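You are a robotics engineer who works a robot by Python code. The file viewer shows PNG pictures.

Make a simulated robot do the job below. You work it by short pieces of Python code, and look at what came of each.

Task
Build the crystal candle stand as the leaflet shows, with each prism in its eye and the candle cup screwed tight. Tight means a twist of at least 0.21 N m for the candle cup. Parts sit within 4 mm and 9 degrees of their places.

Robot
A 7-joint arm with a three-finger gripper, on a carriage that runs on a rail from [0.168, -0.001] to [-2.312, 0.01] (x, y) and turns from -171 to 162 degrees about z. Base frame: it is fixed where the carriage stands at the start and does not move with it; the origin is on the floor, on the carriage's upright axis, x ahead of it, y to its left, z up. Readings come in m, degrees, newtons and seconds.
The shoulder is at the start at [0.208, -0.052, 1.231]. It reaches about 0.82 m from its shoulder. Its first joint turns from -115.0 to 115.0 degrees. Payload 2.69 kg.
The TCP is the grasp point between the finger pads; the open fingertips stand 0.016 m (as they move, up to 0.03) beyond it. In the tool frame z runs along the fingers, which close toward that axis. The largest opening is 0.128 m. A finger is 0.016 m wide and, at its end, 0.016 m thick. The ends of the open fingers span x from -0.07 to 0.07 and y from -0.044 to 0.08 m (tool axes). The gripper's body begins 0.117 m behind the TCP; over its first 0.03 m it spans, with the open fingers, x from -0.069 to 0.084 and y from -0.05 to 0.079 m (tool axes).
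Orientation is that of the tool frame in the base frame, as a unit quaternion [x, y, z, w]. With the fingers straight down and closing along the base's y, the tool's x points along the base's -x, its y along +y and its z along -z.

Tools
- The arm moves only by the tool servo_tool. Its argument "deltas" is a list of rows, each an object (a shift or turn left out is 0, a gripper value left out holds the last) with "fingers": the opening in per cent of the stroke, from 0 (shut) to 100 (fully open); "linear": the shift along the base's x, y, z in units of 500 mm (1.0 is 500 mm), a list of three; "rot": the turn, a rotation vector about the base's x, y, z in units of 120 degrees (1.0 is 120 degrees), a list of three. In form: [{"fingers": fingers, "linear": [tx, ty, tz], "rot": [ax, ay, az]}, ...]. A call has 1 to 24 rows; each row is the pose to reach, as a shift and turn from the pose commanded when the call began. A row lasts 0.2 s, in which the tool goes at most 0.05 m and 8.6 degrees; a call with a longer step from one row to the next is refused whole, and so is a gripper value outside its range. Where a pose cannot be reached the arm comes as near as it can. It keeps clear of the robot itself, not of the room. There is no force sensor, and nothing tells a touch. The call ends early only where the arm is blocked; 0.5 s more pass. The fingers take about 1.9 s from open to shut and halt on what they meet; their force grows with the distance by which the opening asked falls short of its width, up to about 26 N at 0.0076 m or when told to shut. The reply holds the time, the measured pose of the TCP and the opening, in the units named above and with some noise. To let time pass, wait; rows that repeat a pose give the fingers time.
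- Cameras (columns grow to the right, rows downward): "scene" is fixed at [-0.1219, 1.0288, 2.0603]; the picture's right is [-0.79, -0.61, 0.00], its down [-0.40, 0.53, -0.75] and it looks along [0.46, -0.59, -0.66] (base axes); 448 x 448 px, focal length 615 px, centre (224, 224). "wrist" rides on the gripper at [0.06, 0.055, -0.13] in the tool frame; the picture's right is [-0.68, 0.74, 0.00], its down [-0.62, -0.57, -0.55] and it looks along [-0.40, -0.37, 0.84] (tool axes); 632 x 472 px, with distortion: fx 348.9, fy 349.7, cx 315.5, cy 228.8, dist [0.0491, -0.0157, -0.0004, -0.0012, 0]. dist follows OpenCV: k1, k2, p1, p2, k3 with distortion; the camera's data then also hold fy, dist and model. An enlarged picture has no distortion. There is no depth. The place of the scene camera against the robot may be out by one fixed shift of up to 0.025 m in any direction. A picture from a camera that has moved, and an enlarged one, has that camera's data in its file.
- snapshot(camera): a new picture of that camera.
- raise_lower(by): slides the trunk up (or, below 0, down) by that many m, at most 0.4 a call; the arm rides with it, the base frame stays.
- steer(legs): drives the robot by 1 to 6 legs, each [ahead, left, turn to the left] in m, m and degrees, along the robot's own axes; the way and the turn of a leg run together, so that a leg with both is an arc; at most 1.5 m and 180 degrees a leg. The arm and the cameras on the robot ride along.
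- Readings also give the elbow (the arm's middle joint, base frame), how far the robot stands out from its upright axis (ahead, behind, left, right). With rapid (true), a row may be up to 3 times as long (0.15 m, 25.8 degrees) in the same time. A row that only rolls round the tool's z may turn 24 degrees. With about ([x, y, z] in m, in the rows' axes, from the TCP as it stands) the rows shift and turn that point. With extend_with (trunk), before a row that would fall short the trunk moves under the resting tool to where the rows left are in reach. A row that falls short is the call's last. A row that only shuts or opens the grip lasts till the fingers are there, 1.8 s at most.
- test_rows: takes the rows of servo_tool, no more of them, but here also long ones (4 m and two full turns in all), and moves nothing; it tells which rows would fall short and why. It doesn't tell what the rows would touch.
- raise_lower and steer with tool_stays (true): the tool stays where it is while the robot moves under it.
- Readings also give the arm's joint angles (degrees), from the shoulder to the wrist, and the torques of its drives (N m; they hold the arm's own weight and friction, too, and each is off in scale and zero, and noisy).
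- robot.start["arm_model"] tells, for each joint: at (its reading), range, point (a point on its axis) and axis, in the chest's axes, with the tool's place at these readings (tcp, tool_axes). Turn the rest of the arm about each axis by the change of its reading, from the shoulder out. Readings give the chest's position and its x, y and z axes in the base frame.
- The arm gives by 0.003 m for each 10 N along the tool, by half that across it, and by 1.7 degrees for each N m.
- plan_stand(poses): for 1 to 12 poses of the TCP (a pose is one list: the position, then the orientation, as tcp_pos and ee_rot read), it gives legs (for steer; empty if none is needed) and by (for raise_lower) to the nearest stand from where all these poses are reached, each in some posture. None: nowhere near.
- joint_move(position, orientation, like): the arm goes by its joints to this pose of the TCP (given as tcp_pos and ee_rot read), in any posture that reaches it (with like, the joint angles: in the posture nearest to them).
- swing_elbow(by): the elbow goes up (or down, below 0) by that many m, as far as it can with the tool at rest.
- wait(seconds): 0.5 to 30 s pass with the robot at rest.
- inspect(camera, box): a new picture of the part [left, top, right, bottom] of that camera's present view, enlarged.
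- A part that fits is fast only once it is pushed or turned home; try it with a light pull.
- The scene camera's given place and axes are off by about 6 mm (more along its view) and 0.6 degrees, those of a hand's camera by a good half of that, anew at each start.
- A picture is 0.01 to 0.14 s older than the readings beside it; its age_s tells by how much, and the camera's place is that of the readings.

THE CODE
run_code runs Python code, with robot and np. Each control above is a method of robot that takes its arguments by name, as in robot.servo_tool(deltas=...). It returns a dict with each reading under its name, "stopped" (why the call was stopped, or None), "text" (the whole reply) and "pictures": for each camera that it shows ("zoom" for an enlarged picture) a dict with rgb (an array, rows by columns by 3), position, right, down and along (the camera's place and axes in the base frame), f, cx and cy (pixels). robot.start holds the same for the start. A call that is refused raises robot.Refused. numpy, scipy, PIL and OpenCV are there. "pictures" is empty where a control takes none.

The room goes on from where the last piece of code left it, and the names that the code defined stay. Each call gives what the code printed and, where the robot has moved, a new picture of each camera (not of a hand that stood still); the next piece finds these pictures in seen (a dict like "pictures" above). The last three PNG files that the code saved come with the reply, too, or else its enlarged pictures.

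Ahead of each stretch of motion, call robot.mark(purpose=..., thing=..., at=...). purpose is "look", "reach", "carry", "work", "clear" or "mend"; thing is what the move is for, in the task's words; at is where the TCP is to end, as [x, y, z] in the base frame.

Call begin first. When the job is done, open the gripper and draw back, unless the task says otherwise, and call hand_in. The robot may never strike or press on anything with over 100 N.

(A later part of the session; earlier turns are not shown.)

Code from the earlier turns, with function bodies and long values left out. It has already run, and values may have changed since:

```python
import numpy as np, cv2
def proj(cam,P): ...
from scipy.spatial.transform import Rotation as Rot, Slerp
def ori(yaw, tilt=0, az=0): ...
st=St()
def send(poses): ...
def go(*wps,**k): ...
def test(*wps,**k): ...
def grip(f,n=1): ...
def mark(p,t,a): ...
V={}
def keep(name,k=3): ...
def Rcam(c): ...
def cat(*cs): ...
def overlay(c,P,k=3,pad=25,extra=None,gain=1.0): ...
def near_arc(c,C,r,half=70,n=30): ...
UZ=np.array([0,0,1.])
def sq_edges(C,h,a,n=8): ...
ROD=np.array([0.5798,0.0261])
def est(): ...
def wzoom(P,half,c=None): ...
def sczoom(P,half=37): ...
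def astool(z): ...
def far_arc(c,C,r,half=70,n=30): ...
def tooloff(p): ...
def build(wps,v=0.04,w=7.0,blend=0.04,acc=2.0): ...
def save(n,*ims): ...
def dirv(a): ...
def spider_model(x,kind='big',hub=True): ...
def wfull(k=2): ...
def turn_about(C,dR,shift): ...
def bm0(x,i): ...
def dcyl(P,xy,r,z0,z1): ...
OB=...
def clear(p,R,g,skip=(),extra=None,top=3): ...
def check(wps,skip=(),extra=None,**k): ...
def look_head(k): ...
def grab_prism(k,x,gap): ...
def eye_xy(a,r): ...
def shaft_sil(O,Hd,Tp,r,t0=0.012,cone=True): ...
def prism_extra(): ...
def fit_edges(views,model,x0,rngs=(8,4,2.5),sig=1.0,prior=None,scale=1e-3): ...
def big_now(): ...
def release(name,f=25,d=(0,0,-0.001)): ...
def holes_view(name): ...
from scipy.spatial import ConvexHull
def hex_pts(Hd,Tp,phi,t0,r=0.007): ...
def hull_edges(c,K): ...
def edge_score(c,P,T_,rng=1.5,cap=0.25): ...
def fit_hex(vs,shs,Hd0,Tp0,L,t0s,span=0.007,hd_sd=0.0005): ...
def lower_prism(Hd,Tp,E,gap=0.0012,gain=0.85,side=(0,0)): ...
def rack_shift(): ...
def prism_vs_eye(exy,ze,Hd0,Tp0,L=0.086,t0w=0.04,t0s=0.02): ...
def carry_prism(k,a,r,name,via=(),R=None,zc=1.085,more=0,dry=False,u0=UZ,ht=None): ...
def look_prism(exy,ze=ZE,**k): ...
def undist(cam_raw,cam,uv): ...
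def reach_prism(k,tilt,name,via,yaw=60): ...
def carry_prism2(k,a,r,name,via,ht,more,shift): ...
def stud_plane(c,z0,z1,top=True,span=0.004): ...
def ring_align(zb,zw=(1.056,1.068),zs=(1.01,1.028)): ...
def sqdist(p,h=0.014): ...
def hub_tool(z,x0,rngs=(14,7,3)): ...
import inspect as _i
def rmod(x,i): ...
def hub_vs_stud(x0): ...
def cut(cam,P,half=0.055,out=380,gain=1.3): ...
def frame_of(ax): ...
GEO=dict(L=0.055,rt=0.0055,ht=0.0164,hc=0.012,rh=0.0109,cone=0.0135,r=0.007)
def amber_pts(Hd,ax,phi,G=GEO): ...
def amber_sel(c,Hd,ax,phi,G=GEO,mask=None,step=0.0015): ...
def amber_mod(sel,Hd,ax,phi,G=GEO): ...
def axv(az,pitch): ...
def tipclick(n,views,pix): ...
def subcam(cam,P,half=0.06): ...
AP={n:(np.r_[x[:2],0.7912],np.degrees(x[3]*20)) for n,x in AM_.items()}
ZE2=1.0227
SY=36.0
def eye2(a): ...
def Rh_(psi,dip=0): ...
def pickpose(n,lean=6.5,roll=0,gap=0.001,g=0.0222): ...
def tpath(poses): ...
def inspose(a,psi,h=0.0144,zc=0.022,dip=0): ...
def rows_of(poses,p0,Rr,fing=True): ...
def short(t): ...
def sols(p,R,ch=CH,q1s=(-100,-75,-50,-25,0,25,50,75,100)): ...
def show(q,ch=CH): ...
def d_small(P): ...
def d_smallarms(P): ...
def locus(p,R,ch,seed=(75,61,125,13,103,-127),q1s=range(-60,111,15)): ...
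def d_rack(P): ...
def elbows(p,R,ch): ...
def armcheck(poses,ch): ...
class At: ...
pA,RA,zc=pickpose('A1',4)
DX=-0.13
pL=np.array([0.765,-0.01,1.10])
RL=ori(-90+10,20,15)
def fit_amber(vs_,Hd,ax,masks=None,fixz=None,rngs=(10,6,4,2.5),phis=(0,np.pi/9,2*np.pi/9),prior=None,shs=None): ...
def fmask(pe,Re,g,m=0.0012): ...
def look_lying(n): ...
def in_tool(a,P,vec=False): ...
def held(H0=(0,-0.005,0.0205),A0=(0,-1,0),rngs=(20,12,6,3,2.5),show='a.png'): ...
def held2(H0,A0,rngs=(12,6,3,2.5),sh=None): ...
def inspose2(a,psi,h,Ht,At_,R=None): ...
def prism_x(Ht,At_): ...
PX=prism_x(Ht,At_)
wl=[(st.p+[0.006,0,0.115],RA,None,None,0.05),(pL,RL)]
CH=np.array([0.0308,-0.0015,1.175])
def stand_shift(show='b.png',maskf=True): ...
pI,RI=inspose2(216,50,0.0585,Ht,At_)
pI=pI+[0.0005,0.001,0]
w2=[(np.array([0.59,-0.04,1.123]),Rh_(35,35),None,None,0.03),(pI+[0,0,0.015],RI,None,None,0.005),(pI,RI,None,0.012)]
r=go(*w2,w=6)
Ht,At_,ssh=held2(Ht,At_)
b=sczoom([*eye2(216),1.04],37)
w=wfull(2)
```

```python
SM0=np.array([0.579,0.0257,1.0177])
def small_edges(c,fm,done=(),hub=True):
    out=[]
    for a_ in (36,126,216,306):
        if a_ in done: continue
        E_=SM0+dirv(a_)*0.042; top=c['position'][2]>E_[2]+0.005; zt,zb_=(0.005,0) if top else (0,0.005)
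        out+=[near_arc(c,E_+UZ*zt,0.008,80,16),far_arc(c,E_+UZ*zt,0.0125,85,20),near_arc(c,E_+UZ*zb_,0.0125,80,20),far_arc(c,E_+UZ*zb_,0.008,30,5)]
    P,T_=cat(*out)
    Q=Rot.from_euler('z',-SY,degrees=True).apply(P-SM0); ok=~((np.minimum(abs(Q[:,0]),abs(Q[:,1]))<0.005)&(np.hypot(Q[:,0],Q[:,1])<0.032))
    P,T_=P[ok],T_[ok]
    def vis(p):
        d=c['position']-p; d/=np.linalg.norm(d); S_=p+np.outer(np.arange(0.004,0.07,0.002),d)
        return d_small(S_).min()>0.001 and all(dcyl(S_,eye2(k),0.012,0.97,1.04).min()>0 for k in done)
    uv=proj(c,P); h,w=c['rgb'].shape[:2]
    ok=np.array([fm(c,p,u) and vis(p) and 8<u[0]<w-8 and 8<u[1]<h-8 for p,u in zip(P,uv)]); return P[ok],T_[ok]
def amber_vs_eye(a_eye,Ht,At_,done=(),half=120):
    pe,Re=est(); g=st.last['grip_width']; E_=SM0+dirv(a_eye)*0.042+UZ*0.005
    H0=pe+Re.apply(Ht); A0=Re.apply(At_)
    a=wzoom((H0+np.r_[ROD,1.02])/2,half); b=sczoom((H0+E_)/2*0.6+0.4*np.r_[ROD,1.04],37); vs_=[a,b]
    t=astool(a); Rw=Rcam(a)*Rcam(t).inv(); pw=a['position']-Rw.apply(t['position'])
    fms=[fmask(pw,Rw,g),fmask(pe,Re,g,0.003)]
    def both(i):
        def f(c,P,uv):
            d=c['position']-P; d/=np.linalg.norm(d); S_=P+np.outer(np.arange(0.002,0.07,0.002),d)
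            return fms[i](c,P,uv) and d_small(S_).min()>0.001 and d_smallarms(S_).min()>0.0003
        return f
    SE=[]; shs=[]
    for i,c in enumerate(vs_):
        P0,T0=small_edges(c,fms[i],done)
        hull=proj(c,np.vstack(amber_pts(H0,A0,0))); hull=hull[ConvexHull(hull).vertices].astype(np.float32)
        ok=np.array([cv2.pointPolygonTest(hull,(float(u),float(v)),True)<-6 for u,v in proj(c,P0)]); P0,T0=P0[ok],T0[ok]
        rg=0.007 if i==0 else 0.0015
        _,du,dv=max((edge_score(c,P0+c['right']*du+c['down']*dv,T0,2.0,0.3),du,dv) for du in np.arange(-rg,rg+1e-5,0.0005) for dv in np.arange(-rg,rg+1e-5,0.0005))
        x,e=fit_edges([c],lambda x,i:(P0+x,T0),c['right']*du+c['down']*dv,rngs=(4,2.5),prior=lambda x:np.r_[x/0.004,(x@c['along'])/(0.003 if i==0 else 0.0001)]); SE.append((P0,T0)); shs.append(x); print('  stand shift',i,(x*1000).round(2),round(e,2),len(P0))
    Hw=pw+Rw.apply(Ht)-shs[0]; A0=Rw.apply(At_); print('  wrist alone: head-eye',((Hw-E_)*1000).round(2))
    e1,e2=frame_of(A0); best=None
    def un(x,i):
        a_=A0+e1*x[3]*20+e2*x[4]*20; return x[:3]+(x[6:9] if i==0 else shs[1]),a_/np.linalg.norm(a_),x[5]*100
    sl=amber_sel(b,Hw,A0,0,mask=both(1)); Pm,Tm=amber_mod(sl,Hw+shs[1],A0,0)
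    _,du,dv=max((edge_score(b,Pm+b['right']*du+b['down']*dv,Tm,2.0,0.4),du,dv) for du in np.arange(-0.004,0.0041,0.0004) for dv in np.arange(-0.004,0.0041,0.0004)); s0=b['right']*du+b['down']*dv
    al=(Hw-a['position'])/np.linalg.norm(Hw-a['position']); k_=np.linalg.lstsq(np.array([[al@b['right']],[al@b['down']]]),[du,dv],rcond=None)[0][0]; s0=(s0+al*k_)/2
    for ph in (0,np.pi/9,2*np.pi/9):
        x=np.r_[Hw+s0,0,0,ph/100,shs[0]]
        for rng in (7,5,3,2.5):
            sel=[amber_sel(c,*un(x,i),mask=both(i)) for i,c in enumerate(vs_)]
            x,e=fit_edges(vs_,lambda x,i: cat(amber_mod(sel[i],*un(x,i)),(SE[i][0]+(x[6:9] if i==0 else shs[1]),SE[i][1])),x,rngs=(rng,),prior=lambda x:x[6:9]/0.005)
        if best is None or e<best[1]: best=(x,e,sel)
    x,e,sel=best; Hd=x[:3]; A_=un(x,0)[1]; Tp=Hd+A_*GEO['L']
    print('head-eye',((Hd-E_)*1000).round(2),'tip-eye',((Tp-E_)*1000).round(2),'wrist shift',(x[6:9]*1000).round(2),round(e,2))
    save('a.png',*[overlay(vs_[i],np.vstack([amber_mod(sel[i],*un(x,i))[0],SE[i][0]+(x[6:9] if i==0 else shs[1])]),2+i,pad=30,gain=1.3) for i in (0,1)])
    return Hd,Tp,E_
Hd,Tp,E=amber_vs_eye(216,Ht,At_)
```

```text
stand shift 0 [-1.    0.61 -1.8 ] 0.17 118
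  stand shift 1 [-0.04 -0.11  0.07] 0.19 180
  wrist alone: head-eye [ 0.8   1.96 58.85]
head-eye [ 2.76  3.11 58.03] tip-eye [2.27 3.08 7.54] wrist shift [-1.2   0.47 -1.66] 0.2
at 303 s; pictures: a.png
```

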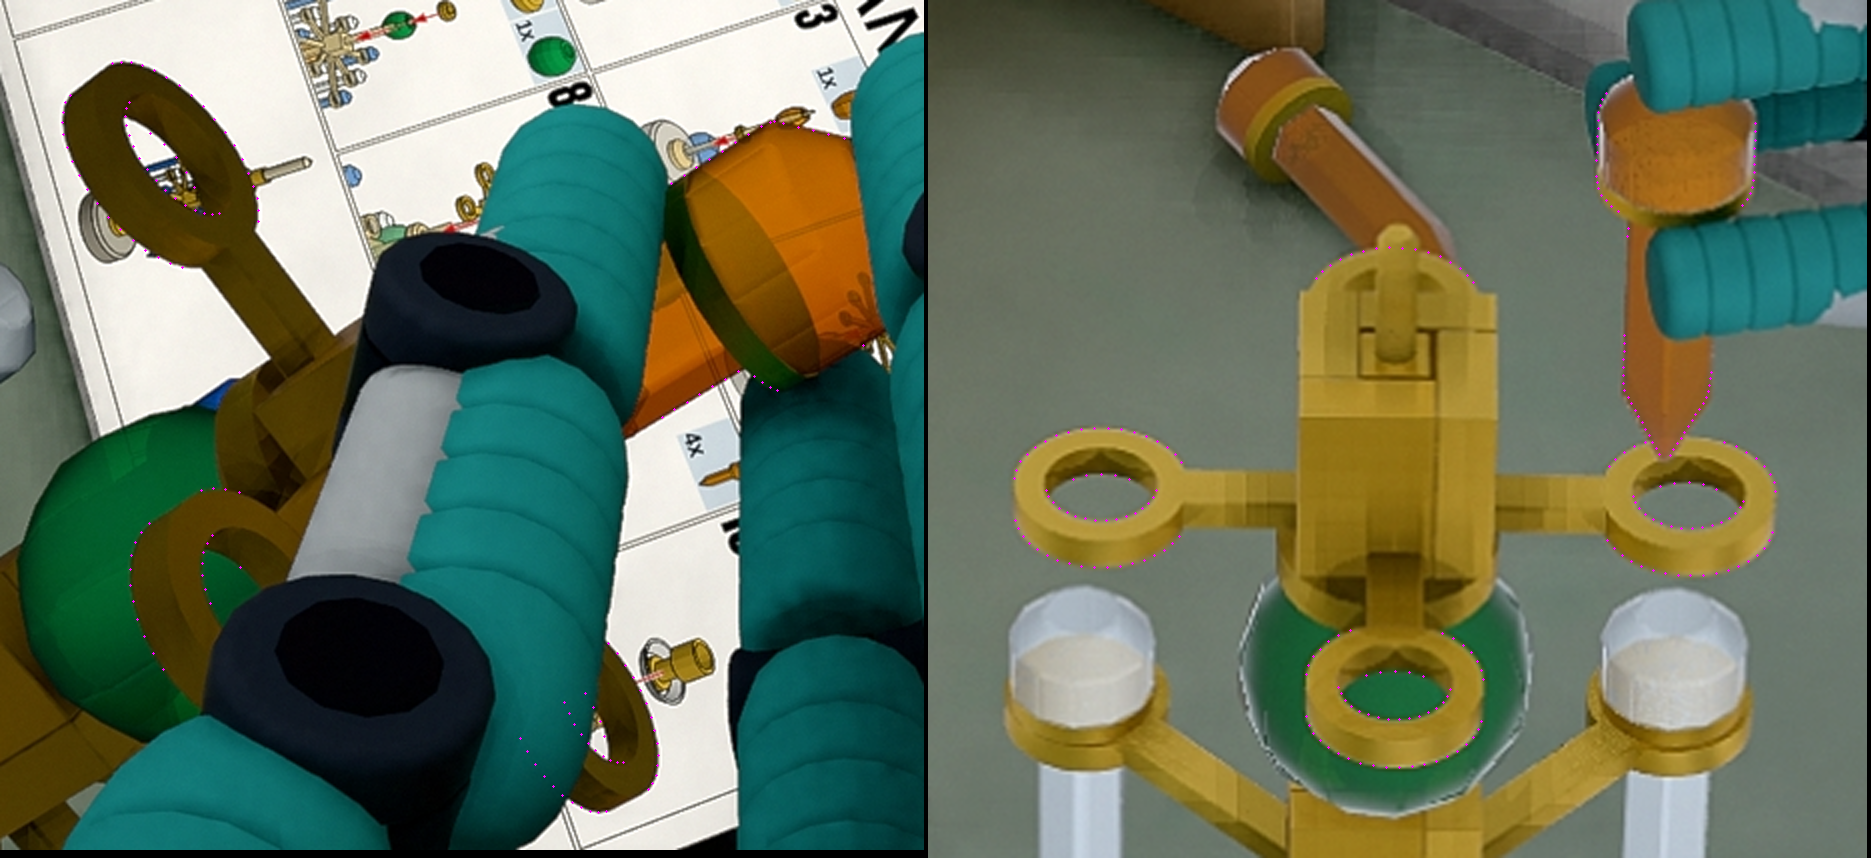

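```python
def amber_in(Hd,Tp,E,tipz=-0.010,gain=0.9):
    ax=(Hd-Tp)/np.linalg.norm(Hd-Tp); dR=Rot.align_vectors([UZ],[ax])[0]
    if np.degrees(dR.magnitude())<1.0: dR=Rot.identity()
    p1,R1=turn_about(Hd,dR,np.zeros(3)); Tp1=Hd+dR.apply(Tp-Hd); e=((Tp1+Hd)/2-E)[:2]*gain; dz=(Tp1-E)[2]-tipz
    return go((p1+np.r_[-e,-min(0.005,dz/3)],R1,None,0.005),(p1+np.r_[-e,-dz],None,None,0.008),blend=0.002,acc=0.8,w=2.5)
amber_in(Hd,Tp,E)
Ht=np.array([0.0017,-0.0047,0.0207])
Hd,Tp,E=amber_vs_eye(216,Ht,At_)
```

```text
t 304.2 tcp [ 0.5338 -0.0159  1.0705] err mm [0.9 0.4 2.2] rot err [-0.11  0.14 -0.09] grip 0.0235 stopped None
   q [-46.6, 112.8, 61.2, 99.5, 24.1, 120.7, -120.7] tau [-0.67, 0.71, -13.66, -1.61, 0.65, 1.51, 0.0] chest [0.0312, -0.0002, 1.1743]
  stand shift 0 [-0.88  0.11 -0.52] 0.29 94
  stand shift 1 [-0.04 -0.1   0.06] 0.17 162
  wrist alone: head-eye [ 0.61 -0.3  41.16]
head-eye [ 1.08  0.14 41.01] tip-eye [ 0.89 -0.93 -9.48] wrist shift [-1.08 -0.1  -0.37] 0.24
at 304 s; pictures: scene, wrist, a.png
```

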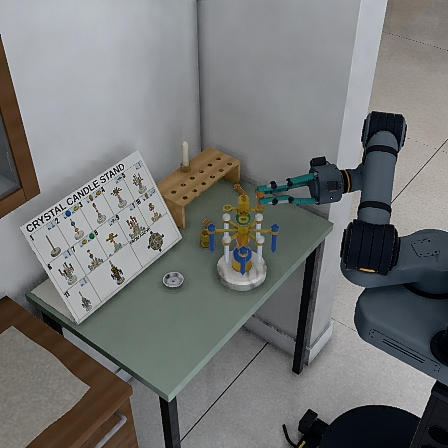

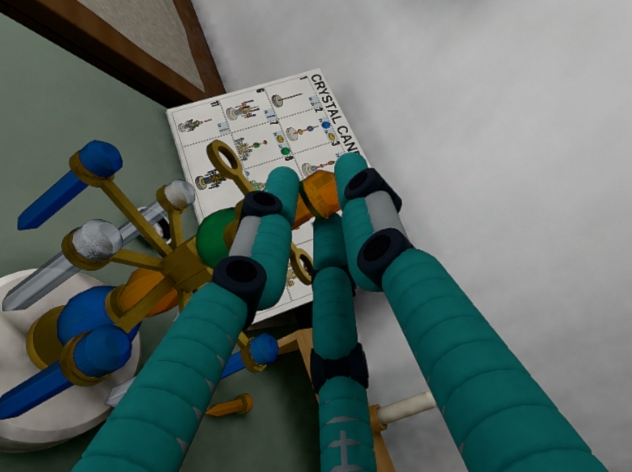

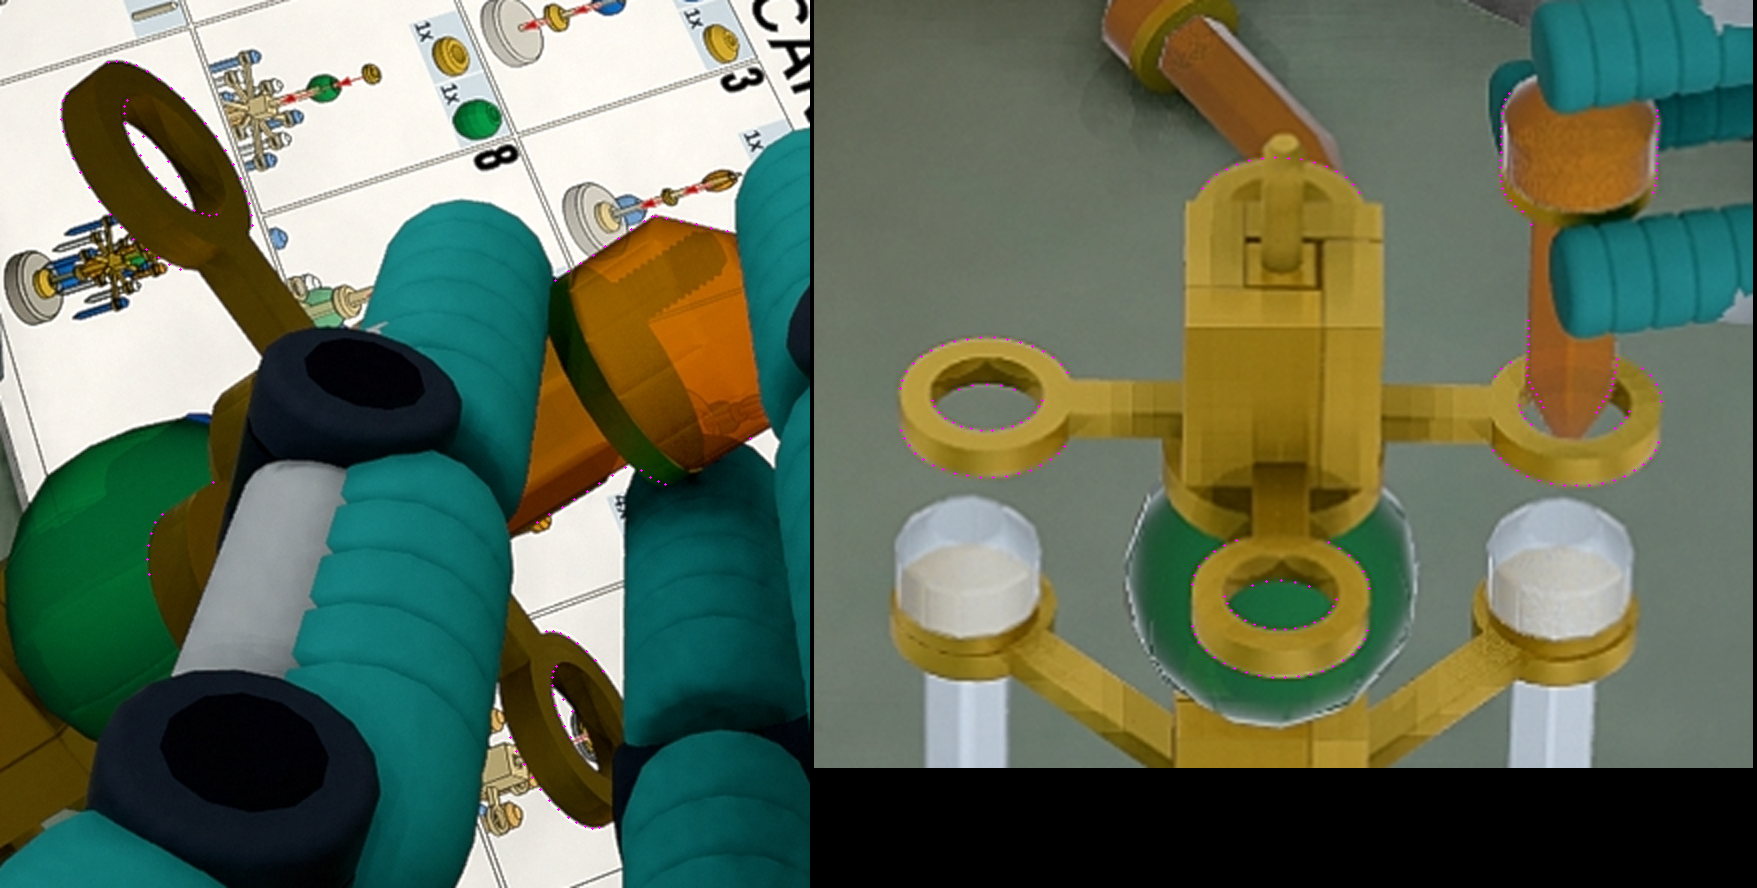

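```python
def amber_down(a_eye,Hd,Tp,E,Ht,At_,h=0.017,f=27):
    p,R=np.r_[eye2(a_eye),ZE2+h]-st.R.apply(Ht),st.R
    print([clear(p,R,g,top=2) for g in (0.0235,0.029,f*0.00128)])
    e=((Tp*0.4+Hd*0.6)-E)[:2]*0.8; dz=(Hd-E)[2]-h
    go((st.p+np.r_[-e,-0.004],None,None,0.004),(st.p+np.r_[-e,-dz],None,None,0.008),blend=0.002,acc=0.8)
amber_down(216,Hd,Tp,E,Ht,At_)
Hd,Tp,E=amber_vs_eye(216,Ht,At_)
```

```text
[[(2.0, 'smallarms', 0), (15.5, 'small', 0)], [(1.3, 'smallarms', 0), (15.1, 'small', 0)], [(1.5, 'smallarms', 0), (14.8, 'small', 0)]]
t 305.5 tcp [ 0.5322 -0.0143  1.0439] err mm [ 0.1  1.7 -0.4] rot err [-0.11  0.14 -0.09] grip 0.0235 stopped None
   q [-45.7, 112.1, 65.3, 98.4, 24.6, 118.9, -122.4] tau [-0.09, 0.23, -13.79, -1.6, 0.57, 1.5, 0.03] chest [0.0311, -0.0, 1.1743]
  stand shift 0 [ 2.17  1.8  -1.49] 0.1 60
  stand shift 1 [0.43 0.14 0.17] 0.4 129
  wrist alone: head-eye [-2.64 -0.92 16.9 ]
head-eye [-0.31  0.6  15.66] tip-eye [ -1.37   1.37 -34.83] wrist shift [ 2.13  1.76 -1.47] 0.24
at 306 s; pictures: scene, wrist, a.png
```

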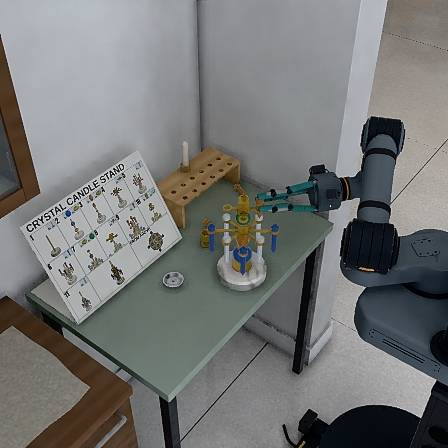

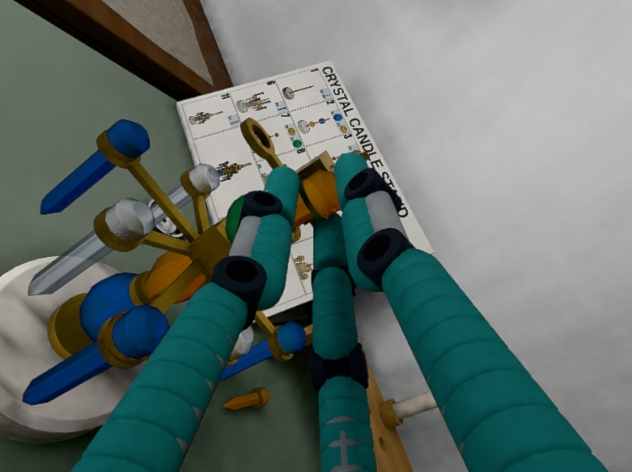

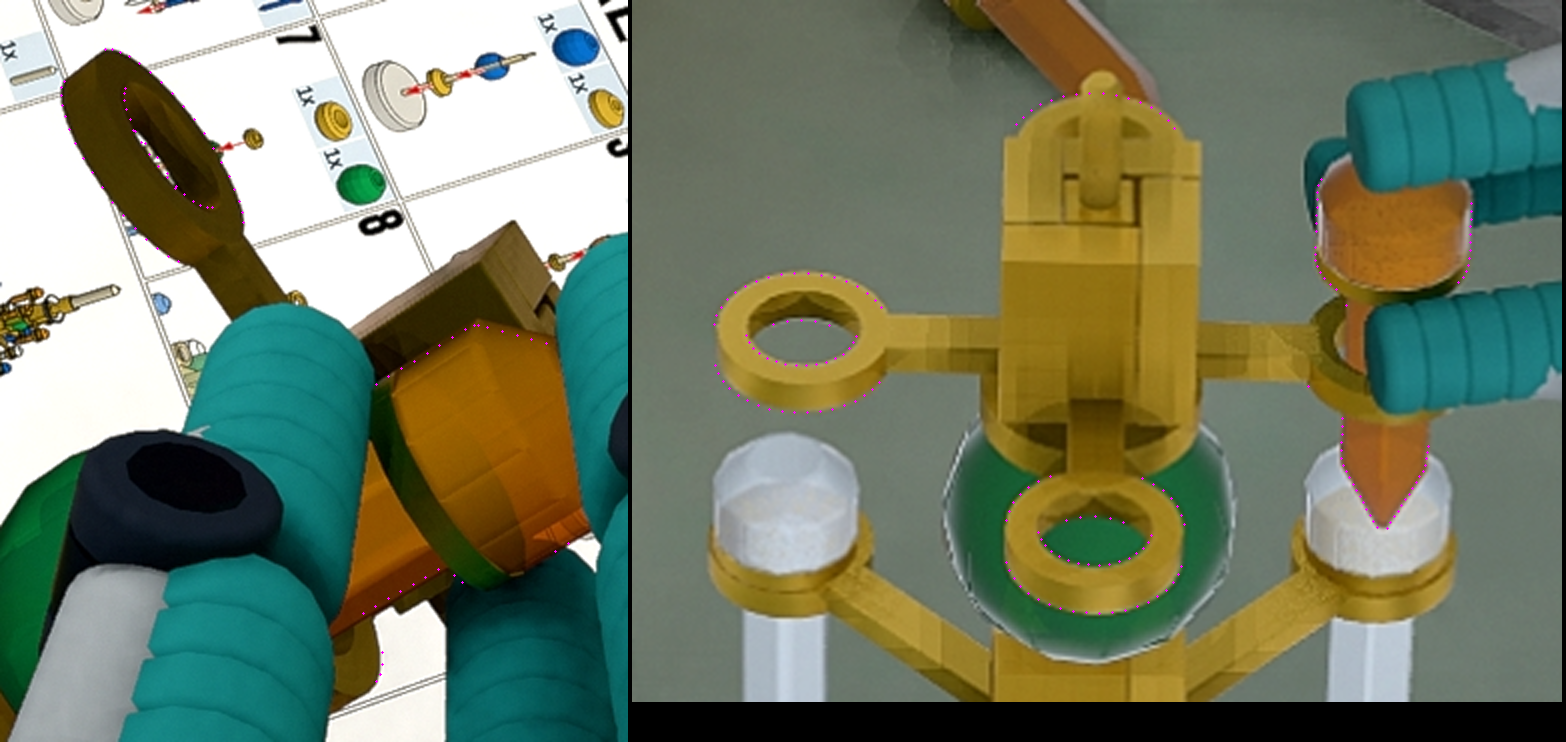

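```python
mark('clear','amber prism 1',st.p+[0,0,0.001])
p=st.p+[0,-0.0004,0.001]
send([(p,st.R,st.f),(p,st.R,21.0),(p,st.R,28.0)])
def small_now(done=(),show='b.png'):
    b=sczoom([*ROD,1.025],37); pe,Re=est(); fm=fmask(pe,Re,st.last['grip_width'],0.003); P0,T0=small_edges(b,fm,done)
    P1,T1_=sq_edges(SM0+UZ*0.03,0.014,SY,10); ok=np.array([fm(b,p,None) for p in P1]); P0=np.vstack([P0,P1[ok]]); T0=np.vstack([T0,T1_[ok]])
    m=lambda x,i:(Rot.from_euler('z',x[2]*100).apply(P0-SM0)+SM0+[x[0],x[1],0],T0)
    x,e=fit_edges([b],m,[0,0,0],rngs=(6,4,2.5)); print('small hub shift',(x[:2]*1000).round(2),'yaw',(SY+np.degrees(x[2]*100)).round(2),round(e,2))
    save(show,overlay(b,m(x,0)[0],3,pad=70,gain=1.2)); return x
small_now((216,))
```

```text
t 306.6 tcp [ 0.5323 -0.0158  1.0452] err mm [ 0.2  0.6 -0.1] rot err [-0.11  0.14 -0.09] grip 0.0359 stopped None
   q [-45.7, 112.3, 65.0, 98.5, 24.4, 118.9, -122.3] tau [-0.23, 0.33, -13.22, -1.74, 0.47, 1.55, -0.03] chest [0.031, -0.0, 1.1743]
small hub shift [ 0.24 -0.18] yaw 34.74 0.17
at 307 s; pictures: scene, wrist, b.png
```

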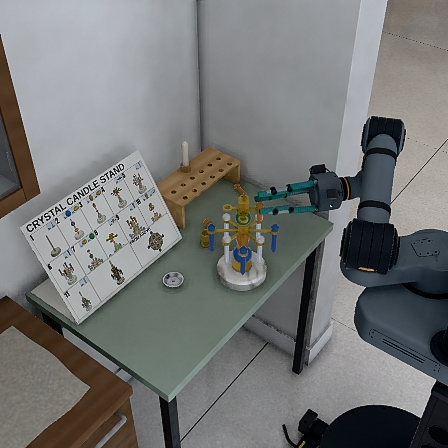

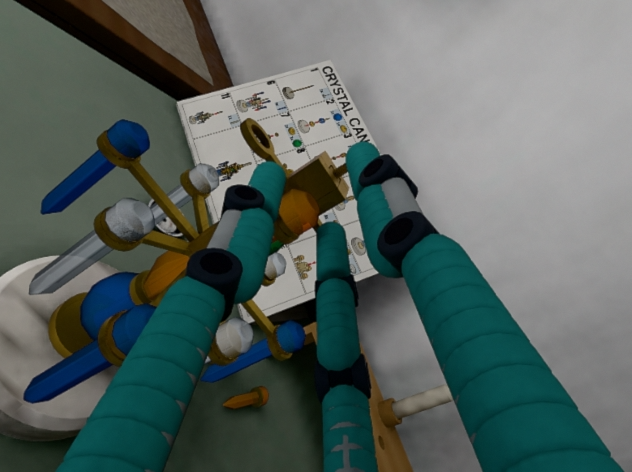

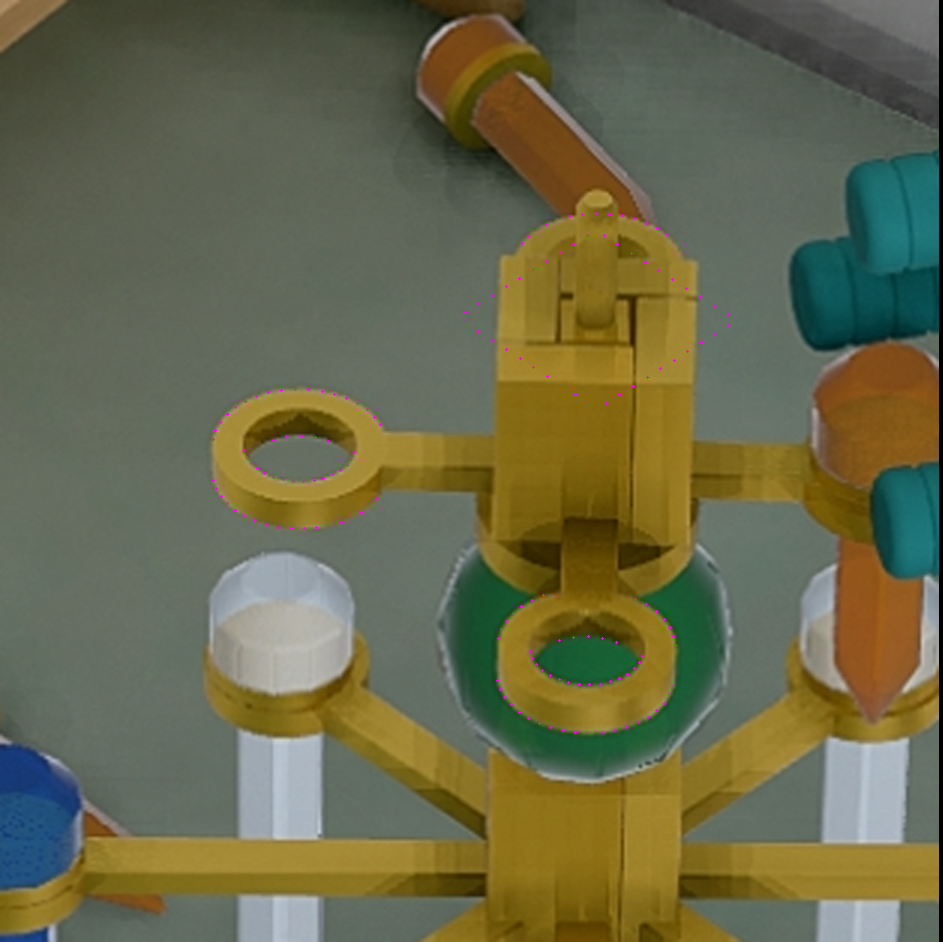

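```python
SY=34.75; SM0=SM0+[0.00024,-0.00018,0]
def eye2(a): return SM0[:2]+[0.0004,0.0003]+dirv(a-36+SY)[:2]*0.042
src=_i.getsource(small_edges).replace("E_=SM0+dirv(a_)*0.042","E_=SM0+dirv(a_-36+SY)*0.042"); exec(src)
_ave=_i.getsource(amber_vs_eye).replace("E_=SM0+dirv(a_eye)*0.042","E_=SM0+dirv(a_eye-36+SY)*0.042"); exec(_ave)
def small_now(done=(),show='b.png'):
    b=sczoom([*ROD,1.025],42); pe,Re=est(); fm=fmask(pe,Re,st.last['grip_width'],0.003); P0,T0=small_edges(b,fm,done)
    P1,T1_=sq_edges(SM0+UZ*0.03,0.014,np.radians(SY),10); ok=np.array([fm(b,p,None) for p in P1]); P0=np.vstack([P0,P1[ok]]); T0=np.vstack([T0,T1_[ok]])
    m=lambda x,i:(Rot.from_euler('z',x[2]*100).apply(P0-SM0)+SM0+[x[0],x[1],0],Rot.from_euler('z',x[2]*100).apply(T0))
    x,e=fit_edges([b],m,[0,0,0],rngs=(6,4,2.5)); print('small hub shift',(x[:2]*1000).round(2),'yaw',(SY+np.degrees(x[2]*100)).round(2),round(e,2))
    save(show,overlay(b,m(x,0)[0],3,pad=90,gain=1.2)); return x
def add_amber(a): OB['am%d'%a]=(lambda a: lambda P: np.minimum(dcyl(P,eye2(a),0.011,ZE2,ZE2+0.0167),dcyl(P,eye2(a),0.007,ZE2-0.051,ZE2)))(a)
add_amber(216); small_now((216,))
pA,RA,zc=pickpose('A2',11); up=-RA.apply(UZ); back=-st.R.apply(UZ)
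w1=[(st.p+back*0.006+[0,0,0.012],None,None,0.012,0.005),(st.p+back*0.02+[0,-0.005,0.05],Rh_(45,8),None,0.03)]
check(w1)
with At(w1[-1][0],w1[-1][1],28):
    w2=[(np.array([0.60,-0.075,1.115]),Rh_(30,42),None,None,0.04),(np.array([0.725,-0.07,1.0]),ori(-92,20,0),27,None,0.05),(pA+up*0.07,RA,27,None,0.02),(pA+up*0.022,RA,27,0.025)]
    check(w2+[(pA,RA)]); armcheck(build(w2),CH); print(len(build(w2)))
r=test(*(w1+w2+[(pA,RA)]))
```

```text
small hub shift [ 0.01 -0.  ] yaw 34.74 0.14
clearance [(0.5, 'am216', 0, [0.529, -0.021, 1.056]), (3.3, 'smallarms', 0, [0.531, -0.017, 1.048])]
clearance [(1.0, 'table', 0, [0.778, -0.07, 0.814]), (18.4, 'rack', 1, [0.776, -0.07, 0.824]), (22.4, 'cup', 1, [0.773, -0.069, 0.842]), (33.5, 'am216', 0, [0.534, -0.044, 1.099])]
worst elbow-wall mm [207, 234, 266, 286, 309, 315, 311, 303, 289, 278, 268, 260, 254, 251, 248, 252, 260, 260, 259]
19
every row is in reach
at 307 s; pictures: scene, wrist, b.png
```

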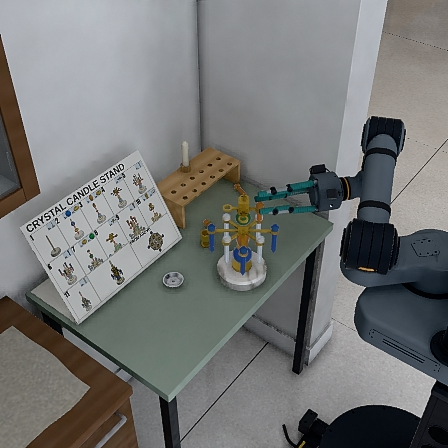

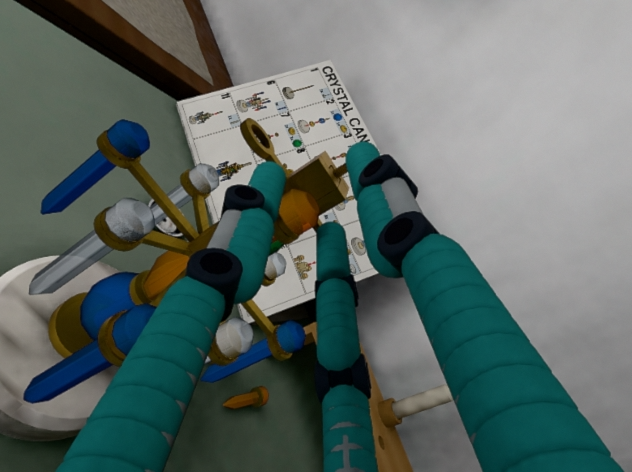

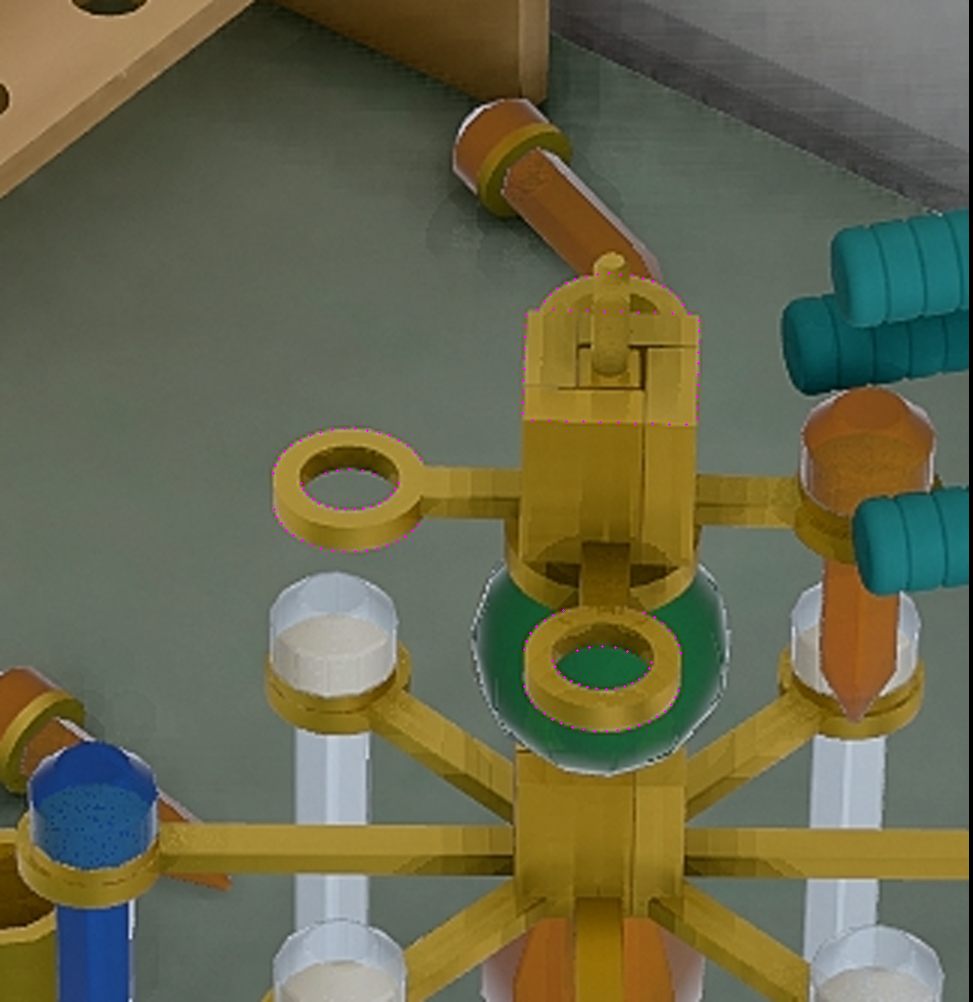

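```python
left=st.R.apply([1,0,0])
w1=[(st.p+back*0.020+left*0.001+[0,0,0.005],None,31,0.012,0.006),(st.p+back*0.028+[0,-0.005,0.05],Rh_(45,8),None,0.03)]
check(w1,acc=1.0); mark('clear','amber prism 1',w1[-1][0]); go(*w1,acc=1.0)
check(w2); mark('reach','amber prism 2',pA); go(*w2,acc=1.5)
H,A_,a=look_lying('A2'); Ht=in_tool(a,H); print(Ht*1000,in_tool(a,A_,True), 'by readings',tooloff(AP['A2'][0])*1000)
```

```text
clearance [(1.0, 'am216', 0, [0.529, -0.02, 1.046]), (2.6, 'smallarms', 0, [0.529, -0.02, 1.046])]
t 308.1 tcp [ 0.5137 -0.0432  1.0972] err mm [-0.4 -0.3  1.7] rot err [-0.04  0.31  0.04] grip 0.0394 stopped None
   q [-45.1, 117.0, 49.3, 105.9, 24.8, 114.1, -105.4] tau [0.31, -0.14, -12.4, -2.62, 0.64, 1.68, -0.05] chest [0.0311, -0.0002, 1.1743]
clearance [(18.5, 'rack', 1, [0.769, -0.069, 0.859]), (21.3, 'cup', 1, [0.774, -0.069, 0.836]), (34.4, 'am216', 0, [0.53, -0.049, 1.099]), (41.4, 'smallarms', 0, [0.65, -0.073, 1.069])]
t 312.1 tcp [ 0.7742 -0.0681  0.8358] err mm [0.4 1.1 0.2] rot err [ 0.26  0.01 -0.06] grip 0.035 stopped None
   q [-19.5, 33.4, 74.3, 51.1, -11.2, 51.0, 68.5] tau [-0.48, 0.76, -17.92, -5.42, 0.13, -0.4, -0.07] chest [0.031, -0.0, 1.1743]
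seen [ 0.7767 -0.0694  0.7912] d mm [-0.637   0.2295  0.0373] az 173.7 0.38799308038343183 tcp [ 0.7734 -0.0675  0.8352] cmd [ 0.7738 -0.0692  0.8356]
[-2.2784 -3.8411 43.3646] [-0.0099 -0.997  -0.077 ] by readings [-1.947  -4.2131 43.9658]
at 312 s; pictures: scene, wrist, a.png
```

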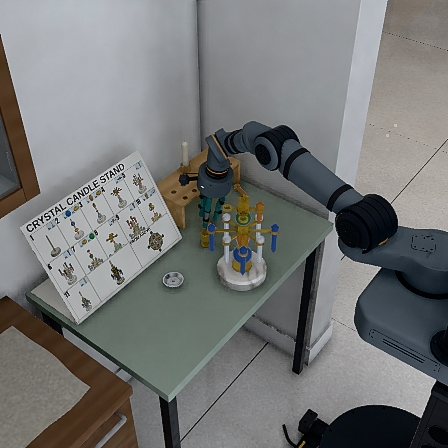

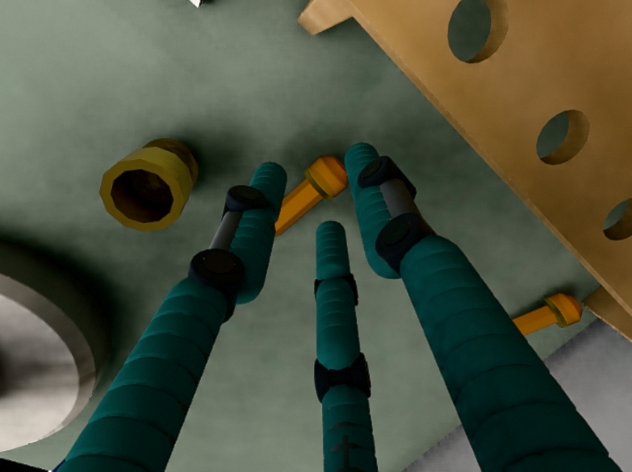

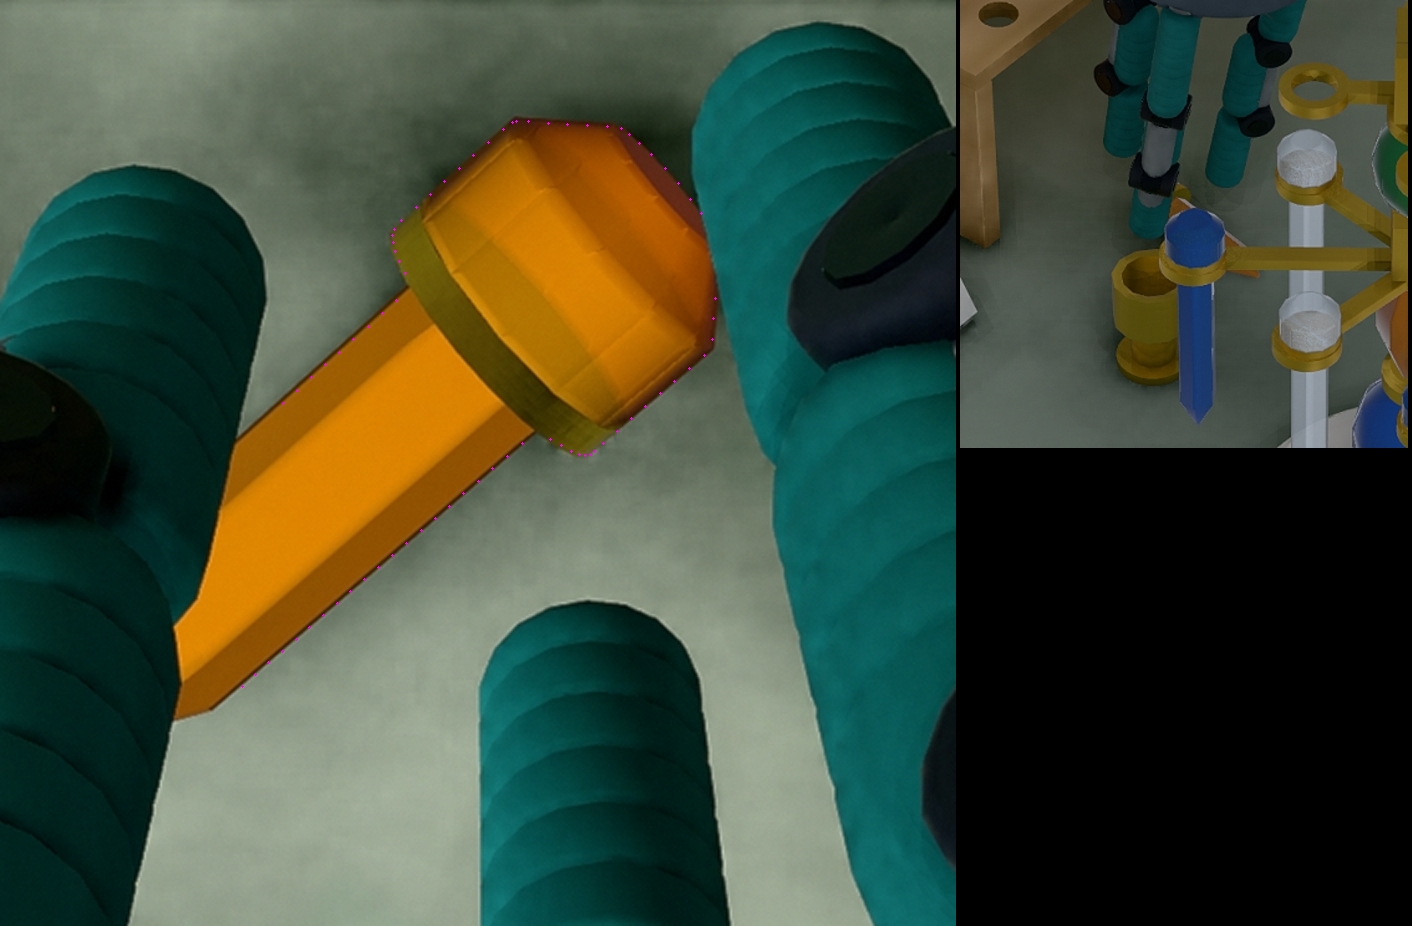

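```python
keep('s10'); V['cup10']=wzoom([0.7344,-0.0038,0.81],75)
def down_on(n,Ht,zc,tgt=(0.0003,-0.0046)):
    up=-st.R.apply(UZ); d=st.R.apply([(Ht[0]-tgt[0])*0.75,(Ht[1]-tgt[1])*0.75,Ht[2]-zc])
    pG=st.p+d; print(pG,pA)
    go((pG+up*0.008,None,None,0.012),(pG,None,None,0.006),blend=0.002,acc=1.0)
    H,A_,a=look_lying(n); Ht=in_tool(a,H); print(Ht*1000,in_tool(a,A_,True),'by readings',tooloff(AP[n][0])*1000); return Ht
Ht=down_on('A2',Ht,zc)
```

```text
s10 cam in tool [ 0.0607  0.053  -0.1292] 6.9 s
[ 0.7781 -0.0717  0.815 ] [ 0.778  -0.0697  0.814 ]
t 313.3 tcp [ 0.7775 -0.0704  0.8157] err mm [-0.6  1.3  0.7] rot err [ 0.33 -0.08 -0.05] grip 0.035 stopped None
   q [-17.4, 31.0, 78.1, 47.6, -11.0, 50.4, 69.0] tau [-0.7, 0.83, -18.1, -5.33, 0.11, -0.4, -0.04] chest [0.0312, -0.0001, 1.1743]
seen [ 0.7777 -0.0691  0.7913] d mm [0.3354 0.5451 0.0512] az 173.8 0.3990360014922533 tcp [ 0.7775 -0.0701  0.8146] cmd [ 0.7781 -0.0717  0.815 ]
[ 0.576  -4.16   21.9479] [-0.0106 -0.9969 -0.0781] by readings [ 0.2864 -4.6803 22.9741]
at 313 s; pictures: scene, wrist, a.png
```

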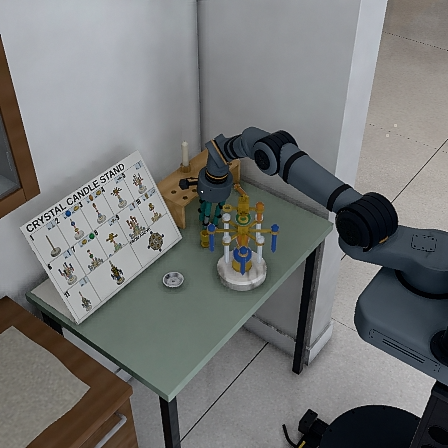

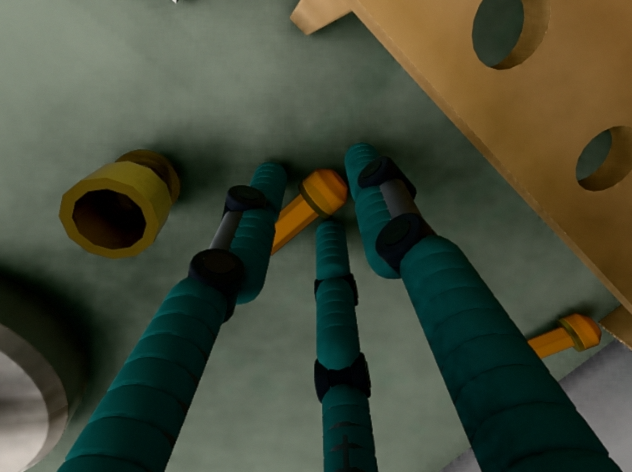

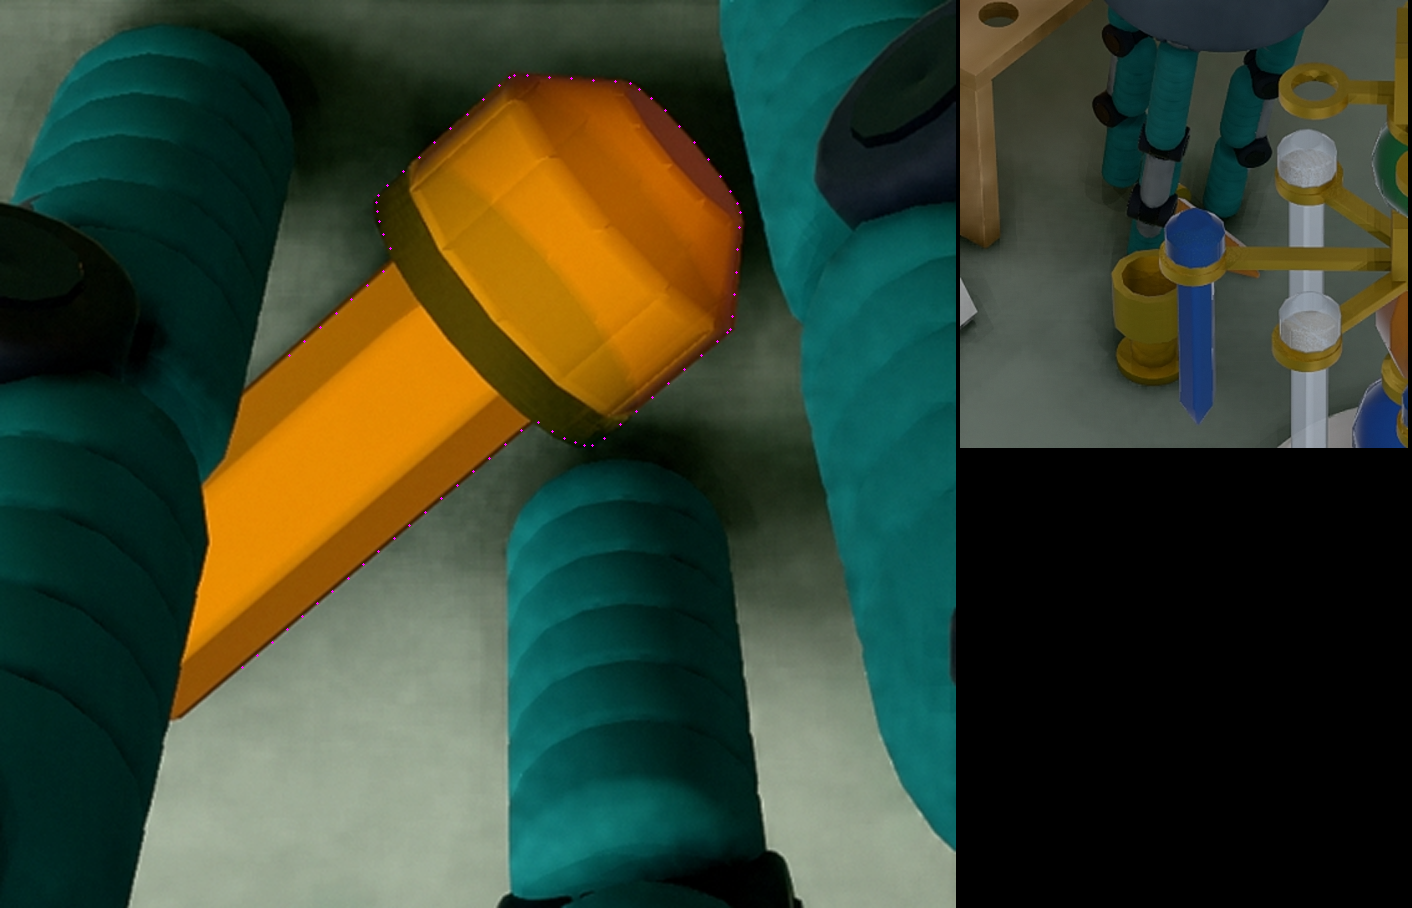

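```python
grip(12)
mark('carry','amber prism 2',inspose(306,62)[0])
go((st.p+[-0.002,0,0.05],None,None,0.018),acc=1.0)
Ht,At_=held((0.0003,-0.0046,0.022),(0,-1,-0.03))
```

```text
t 314.4 tcp [ 0.7775 -0.0696  0.8165] err mm [-0.6  2.1  1.5] rot err [ 0.18  0.09 -0.07] grip 0.0237 stopped None
   q [-17.2, 30.6, 78.1, 47.4, -11.5, 51.0, 69.2] tau [-0.5, 0.56, -17.77, -5.39, 0.1, -0.42, -0.02] chest [0.031, -0.0, 1.1743]
t 315.6 tcp [ 0.7758 -0.0702  0.8655] err mm [-0.3  1.5  0.5] rot err [ 0.18  0.09 -0.07] grip 0.0237 stopped None
   q [-20.4, 34.7, 71.7, 49.5, -13.0, 56.2, 67.0] tau [0.28, -0.27, -17.62, -6.03, -0.01, -0.26, -0.06] chest [0.0307, -0.0003, 1.1742]
in tool [ 2.06 -4.04 20.97] axis [ 0.107 -0.994 -0.004] 0.11
at 316 s; pictures: scene, wrist, a.png
```

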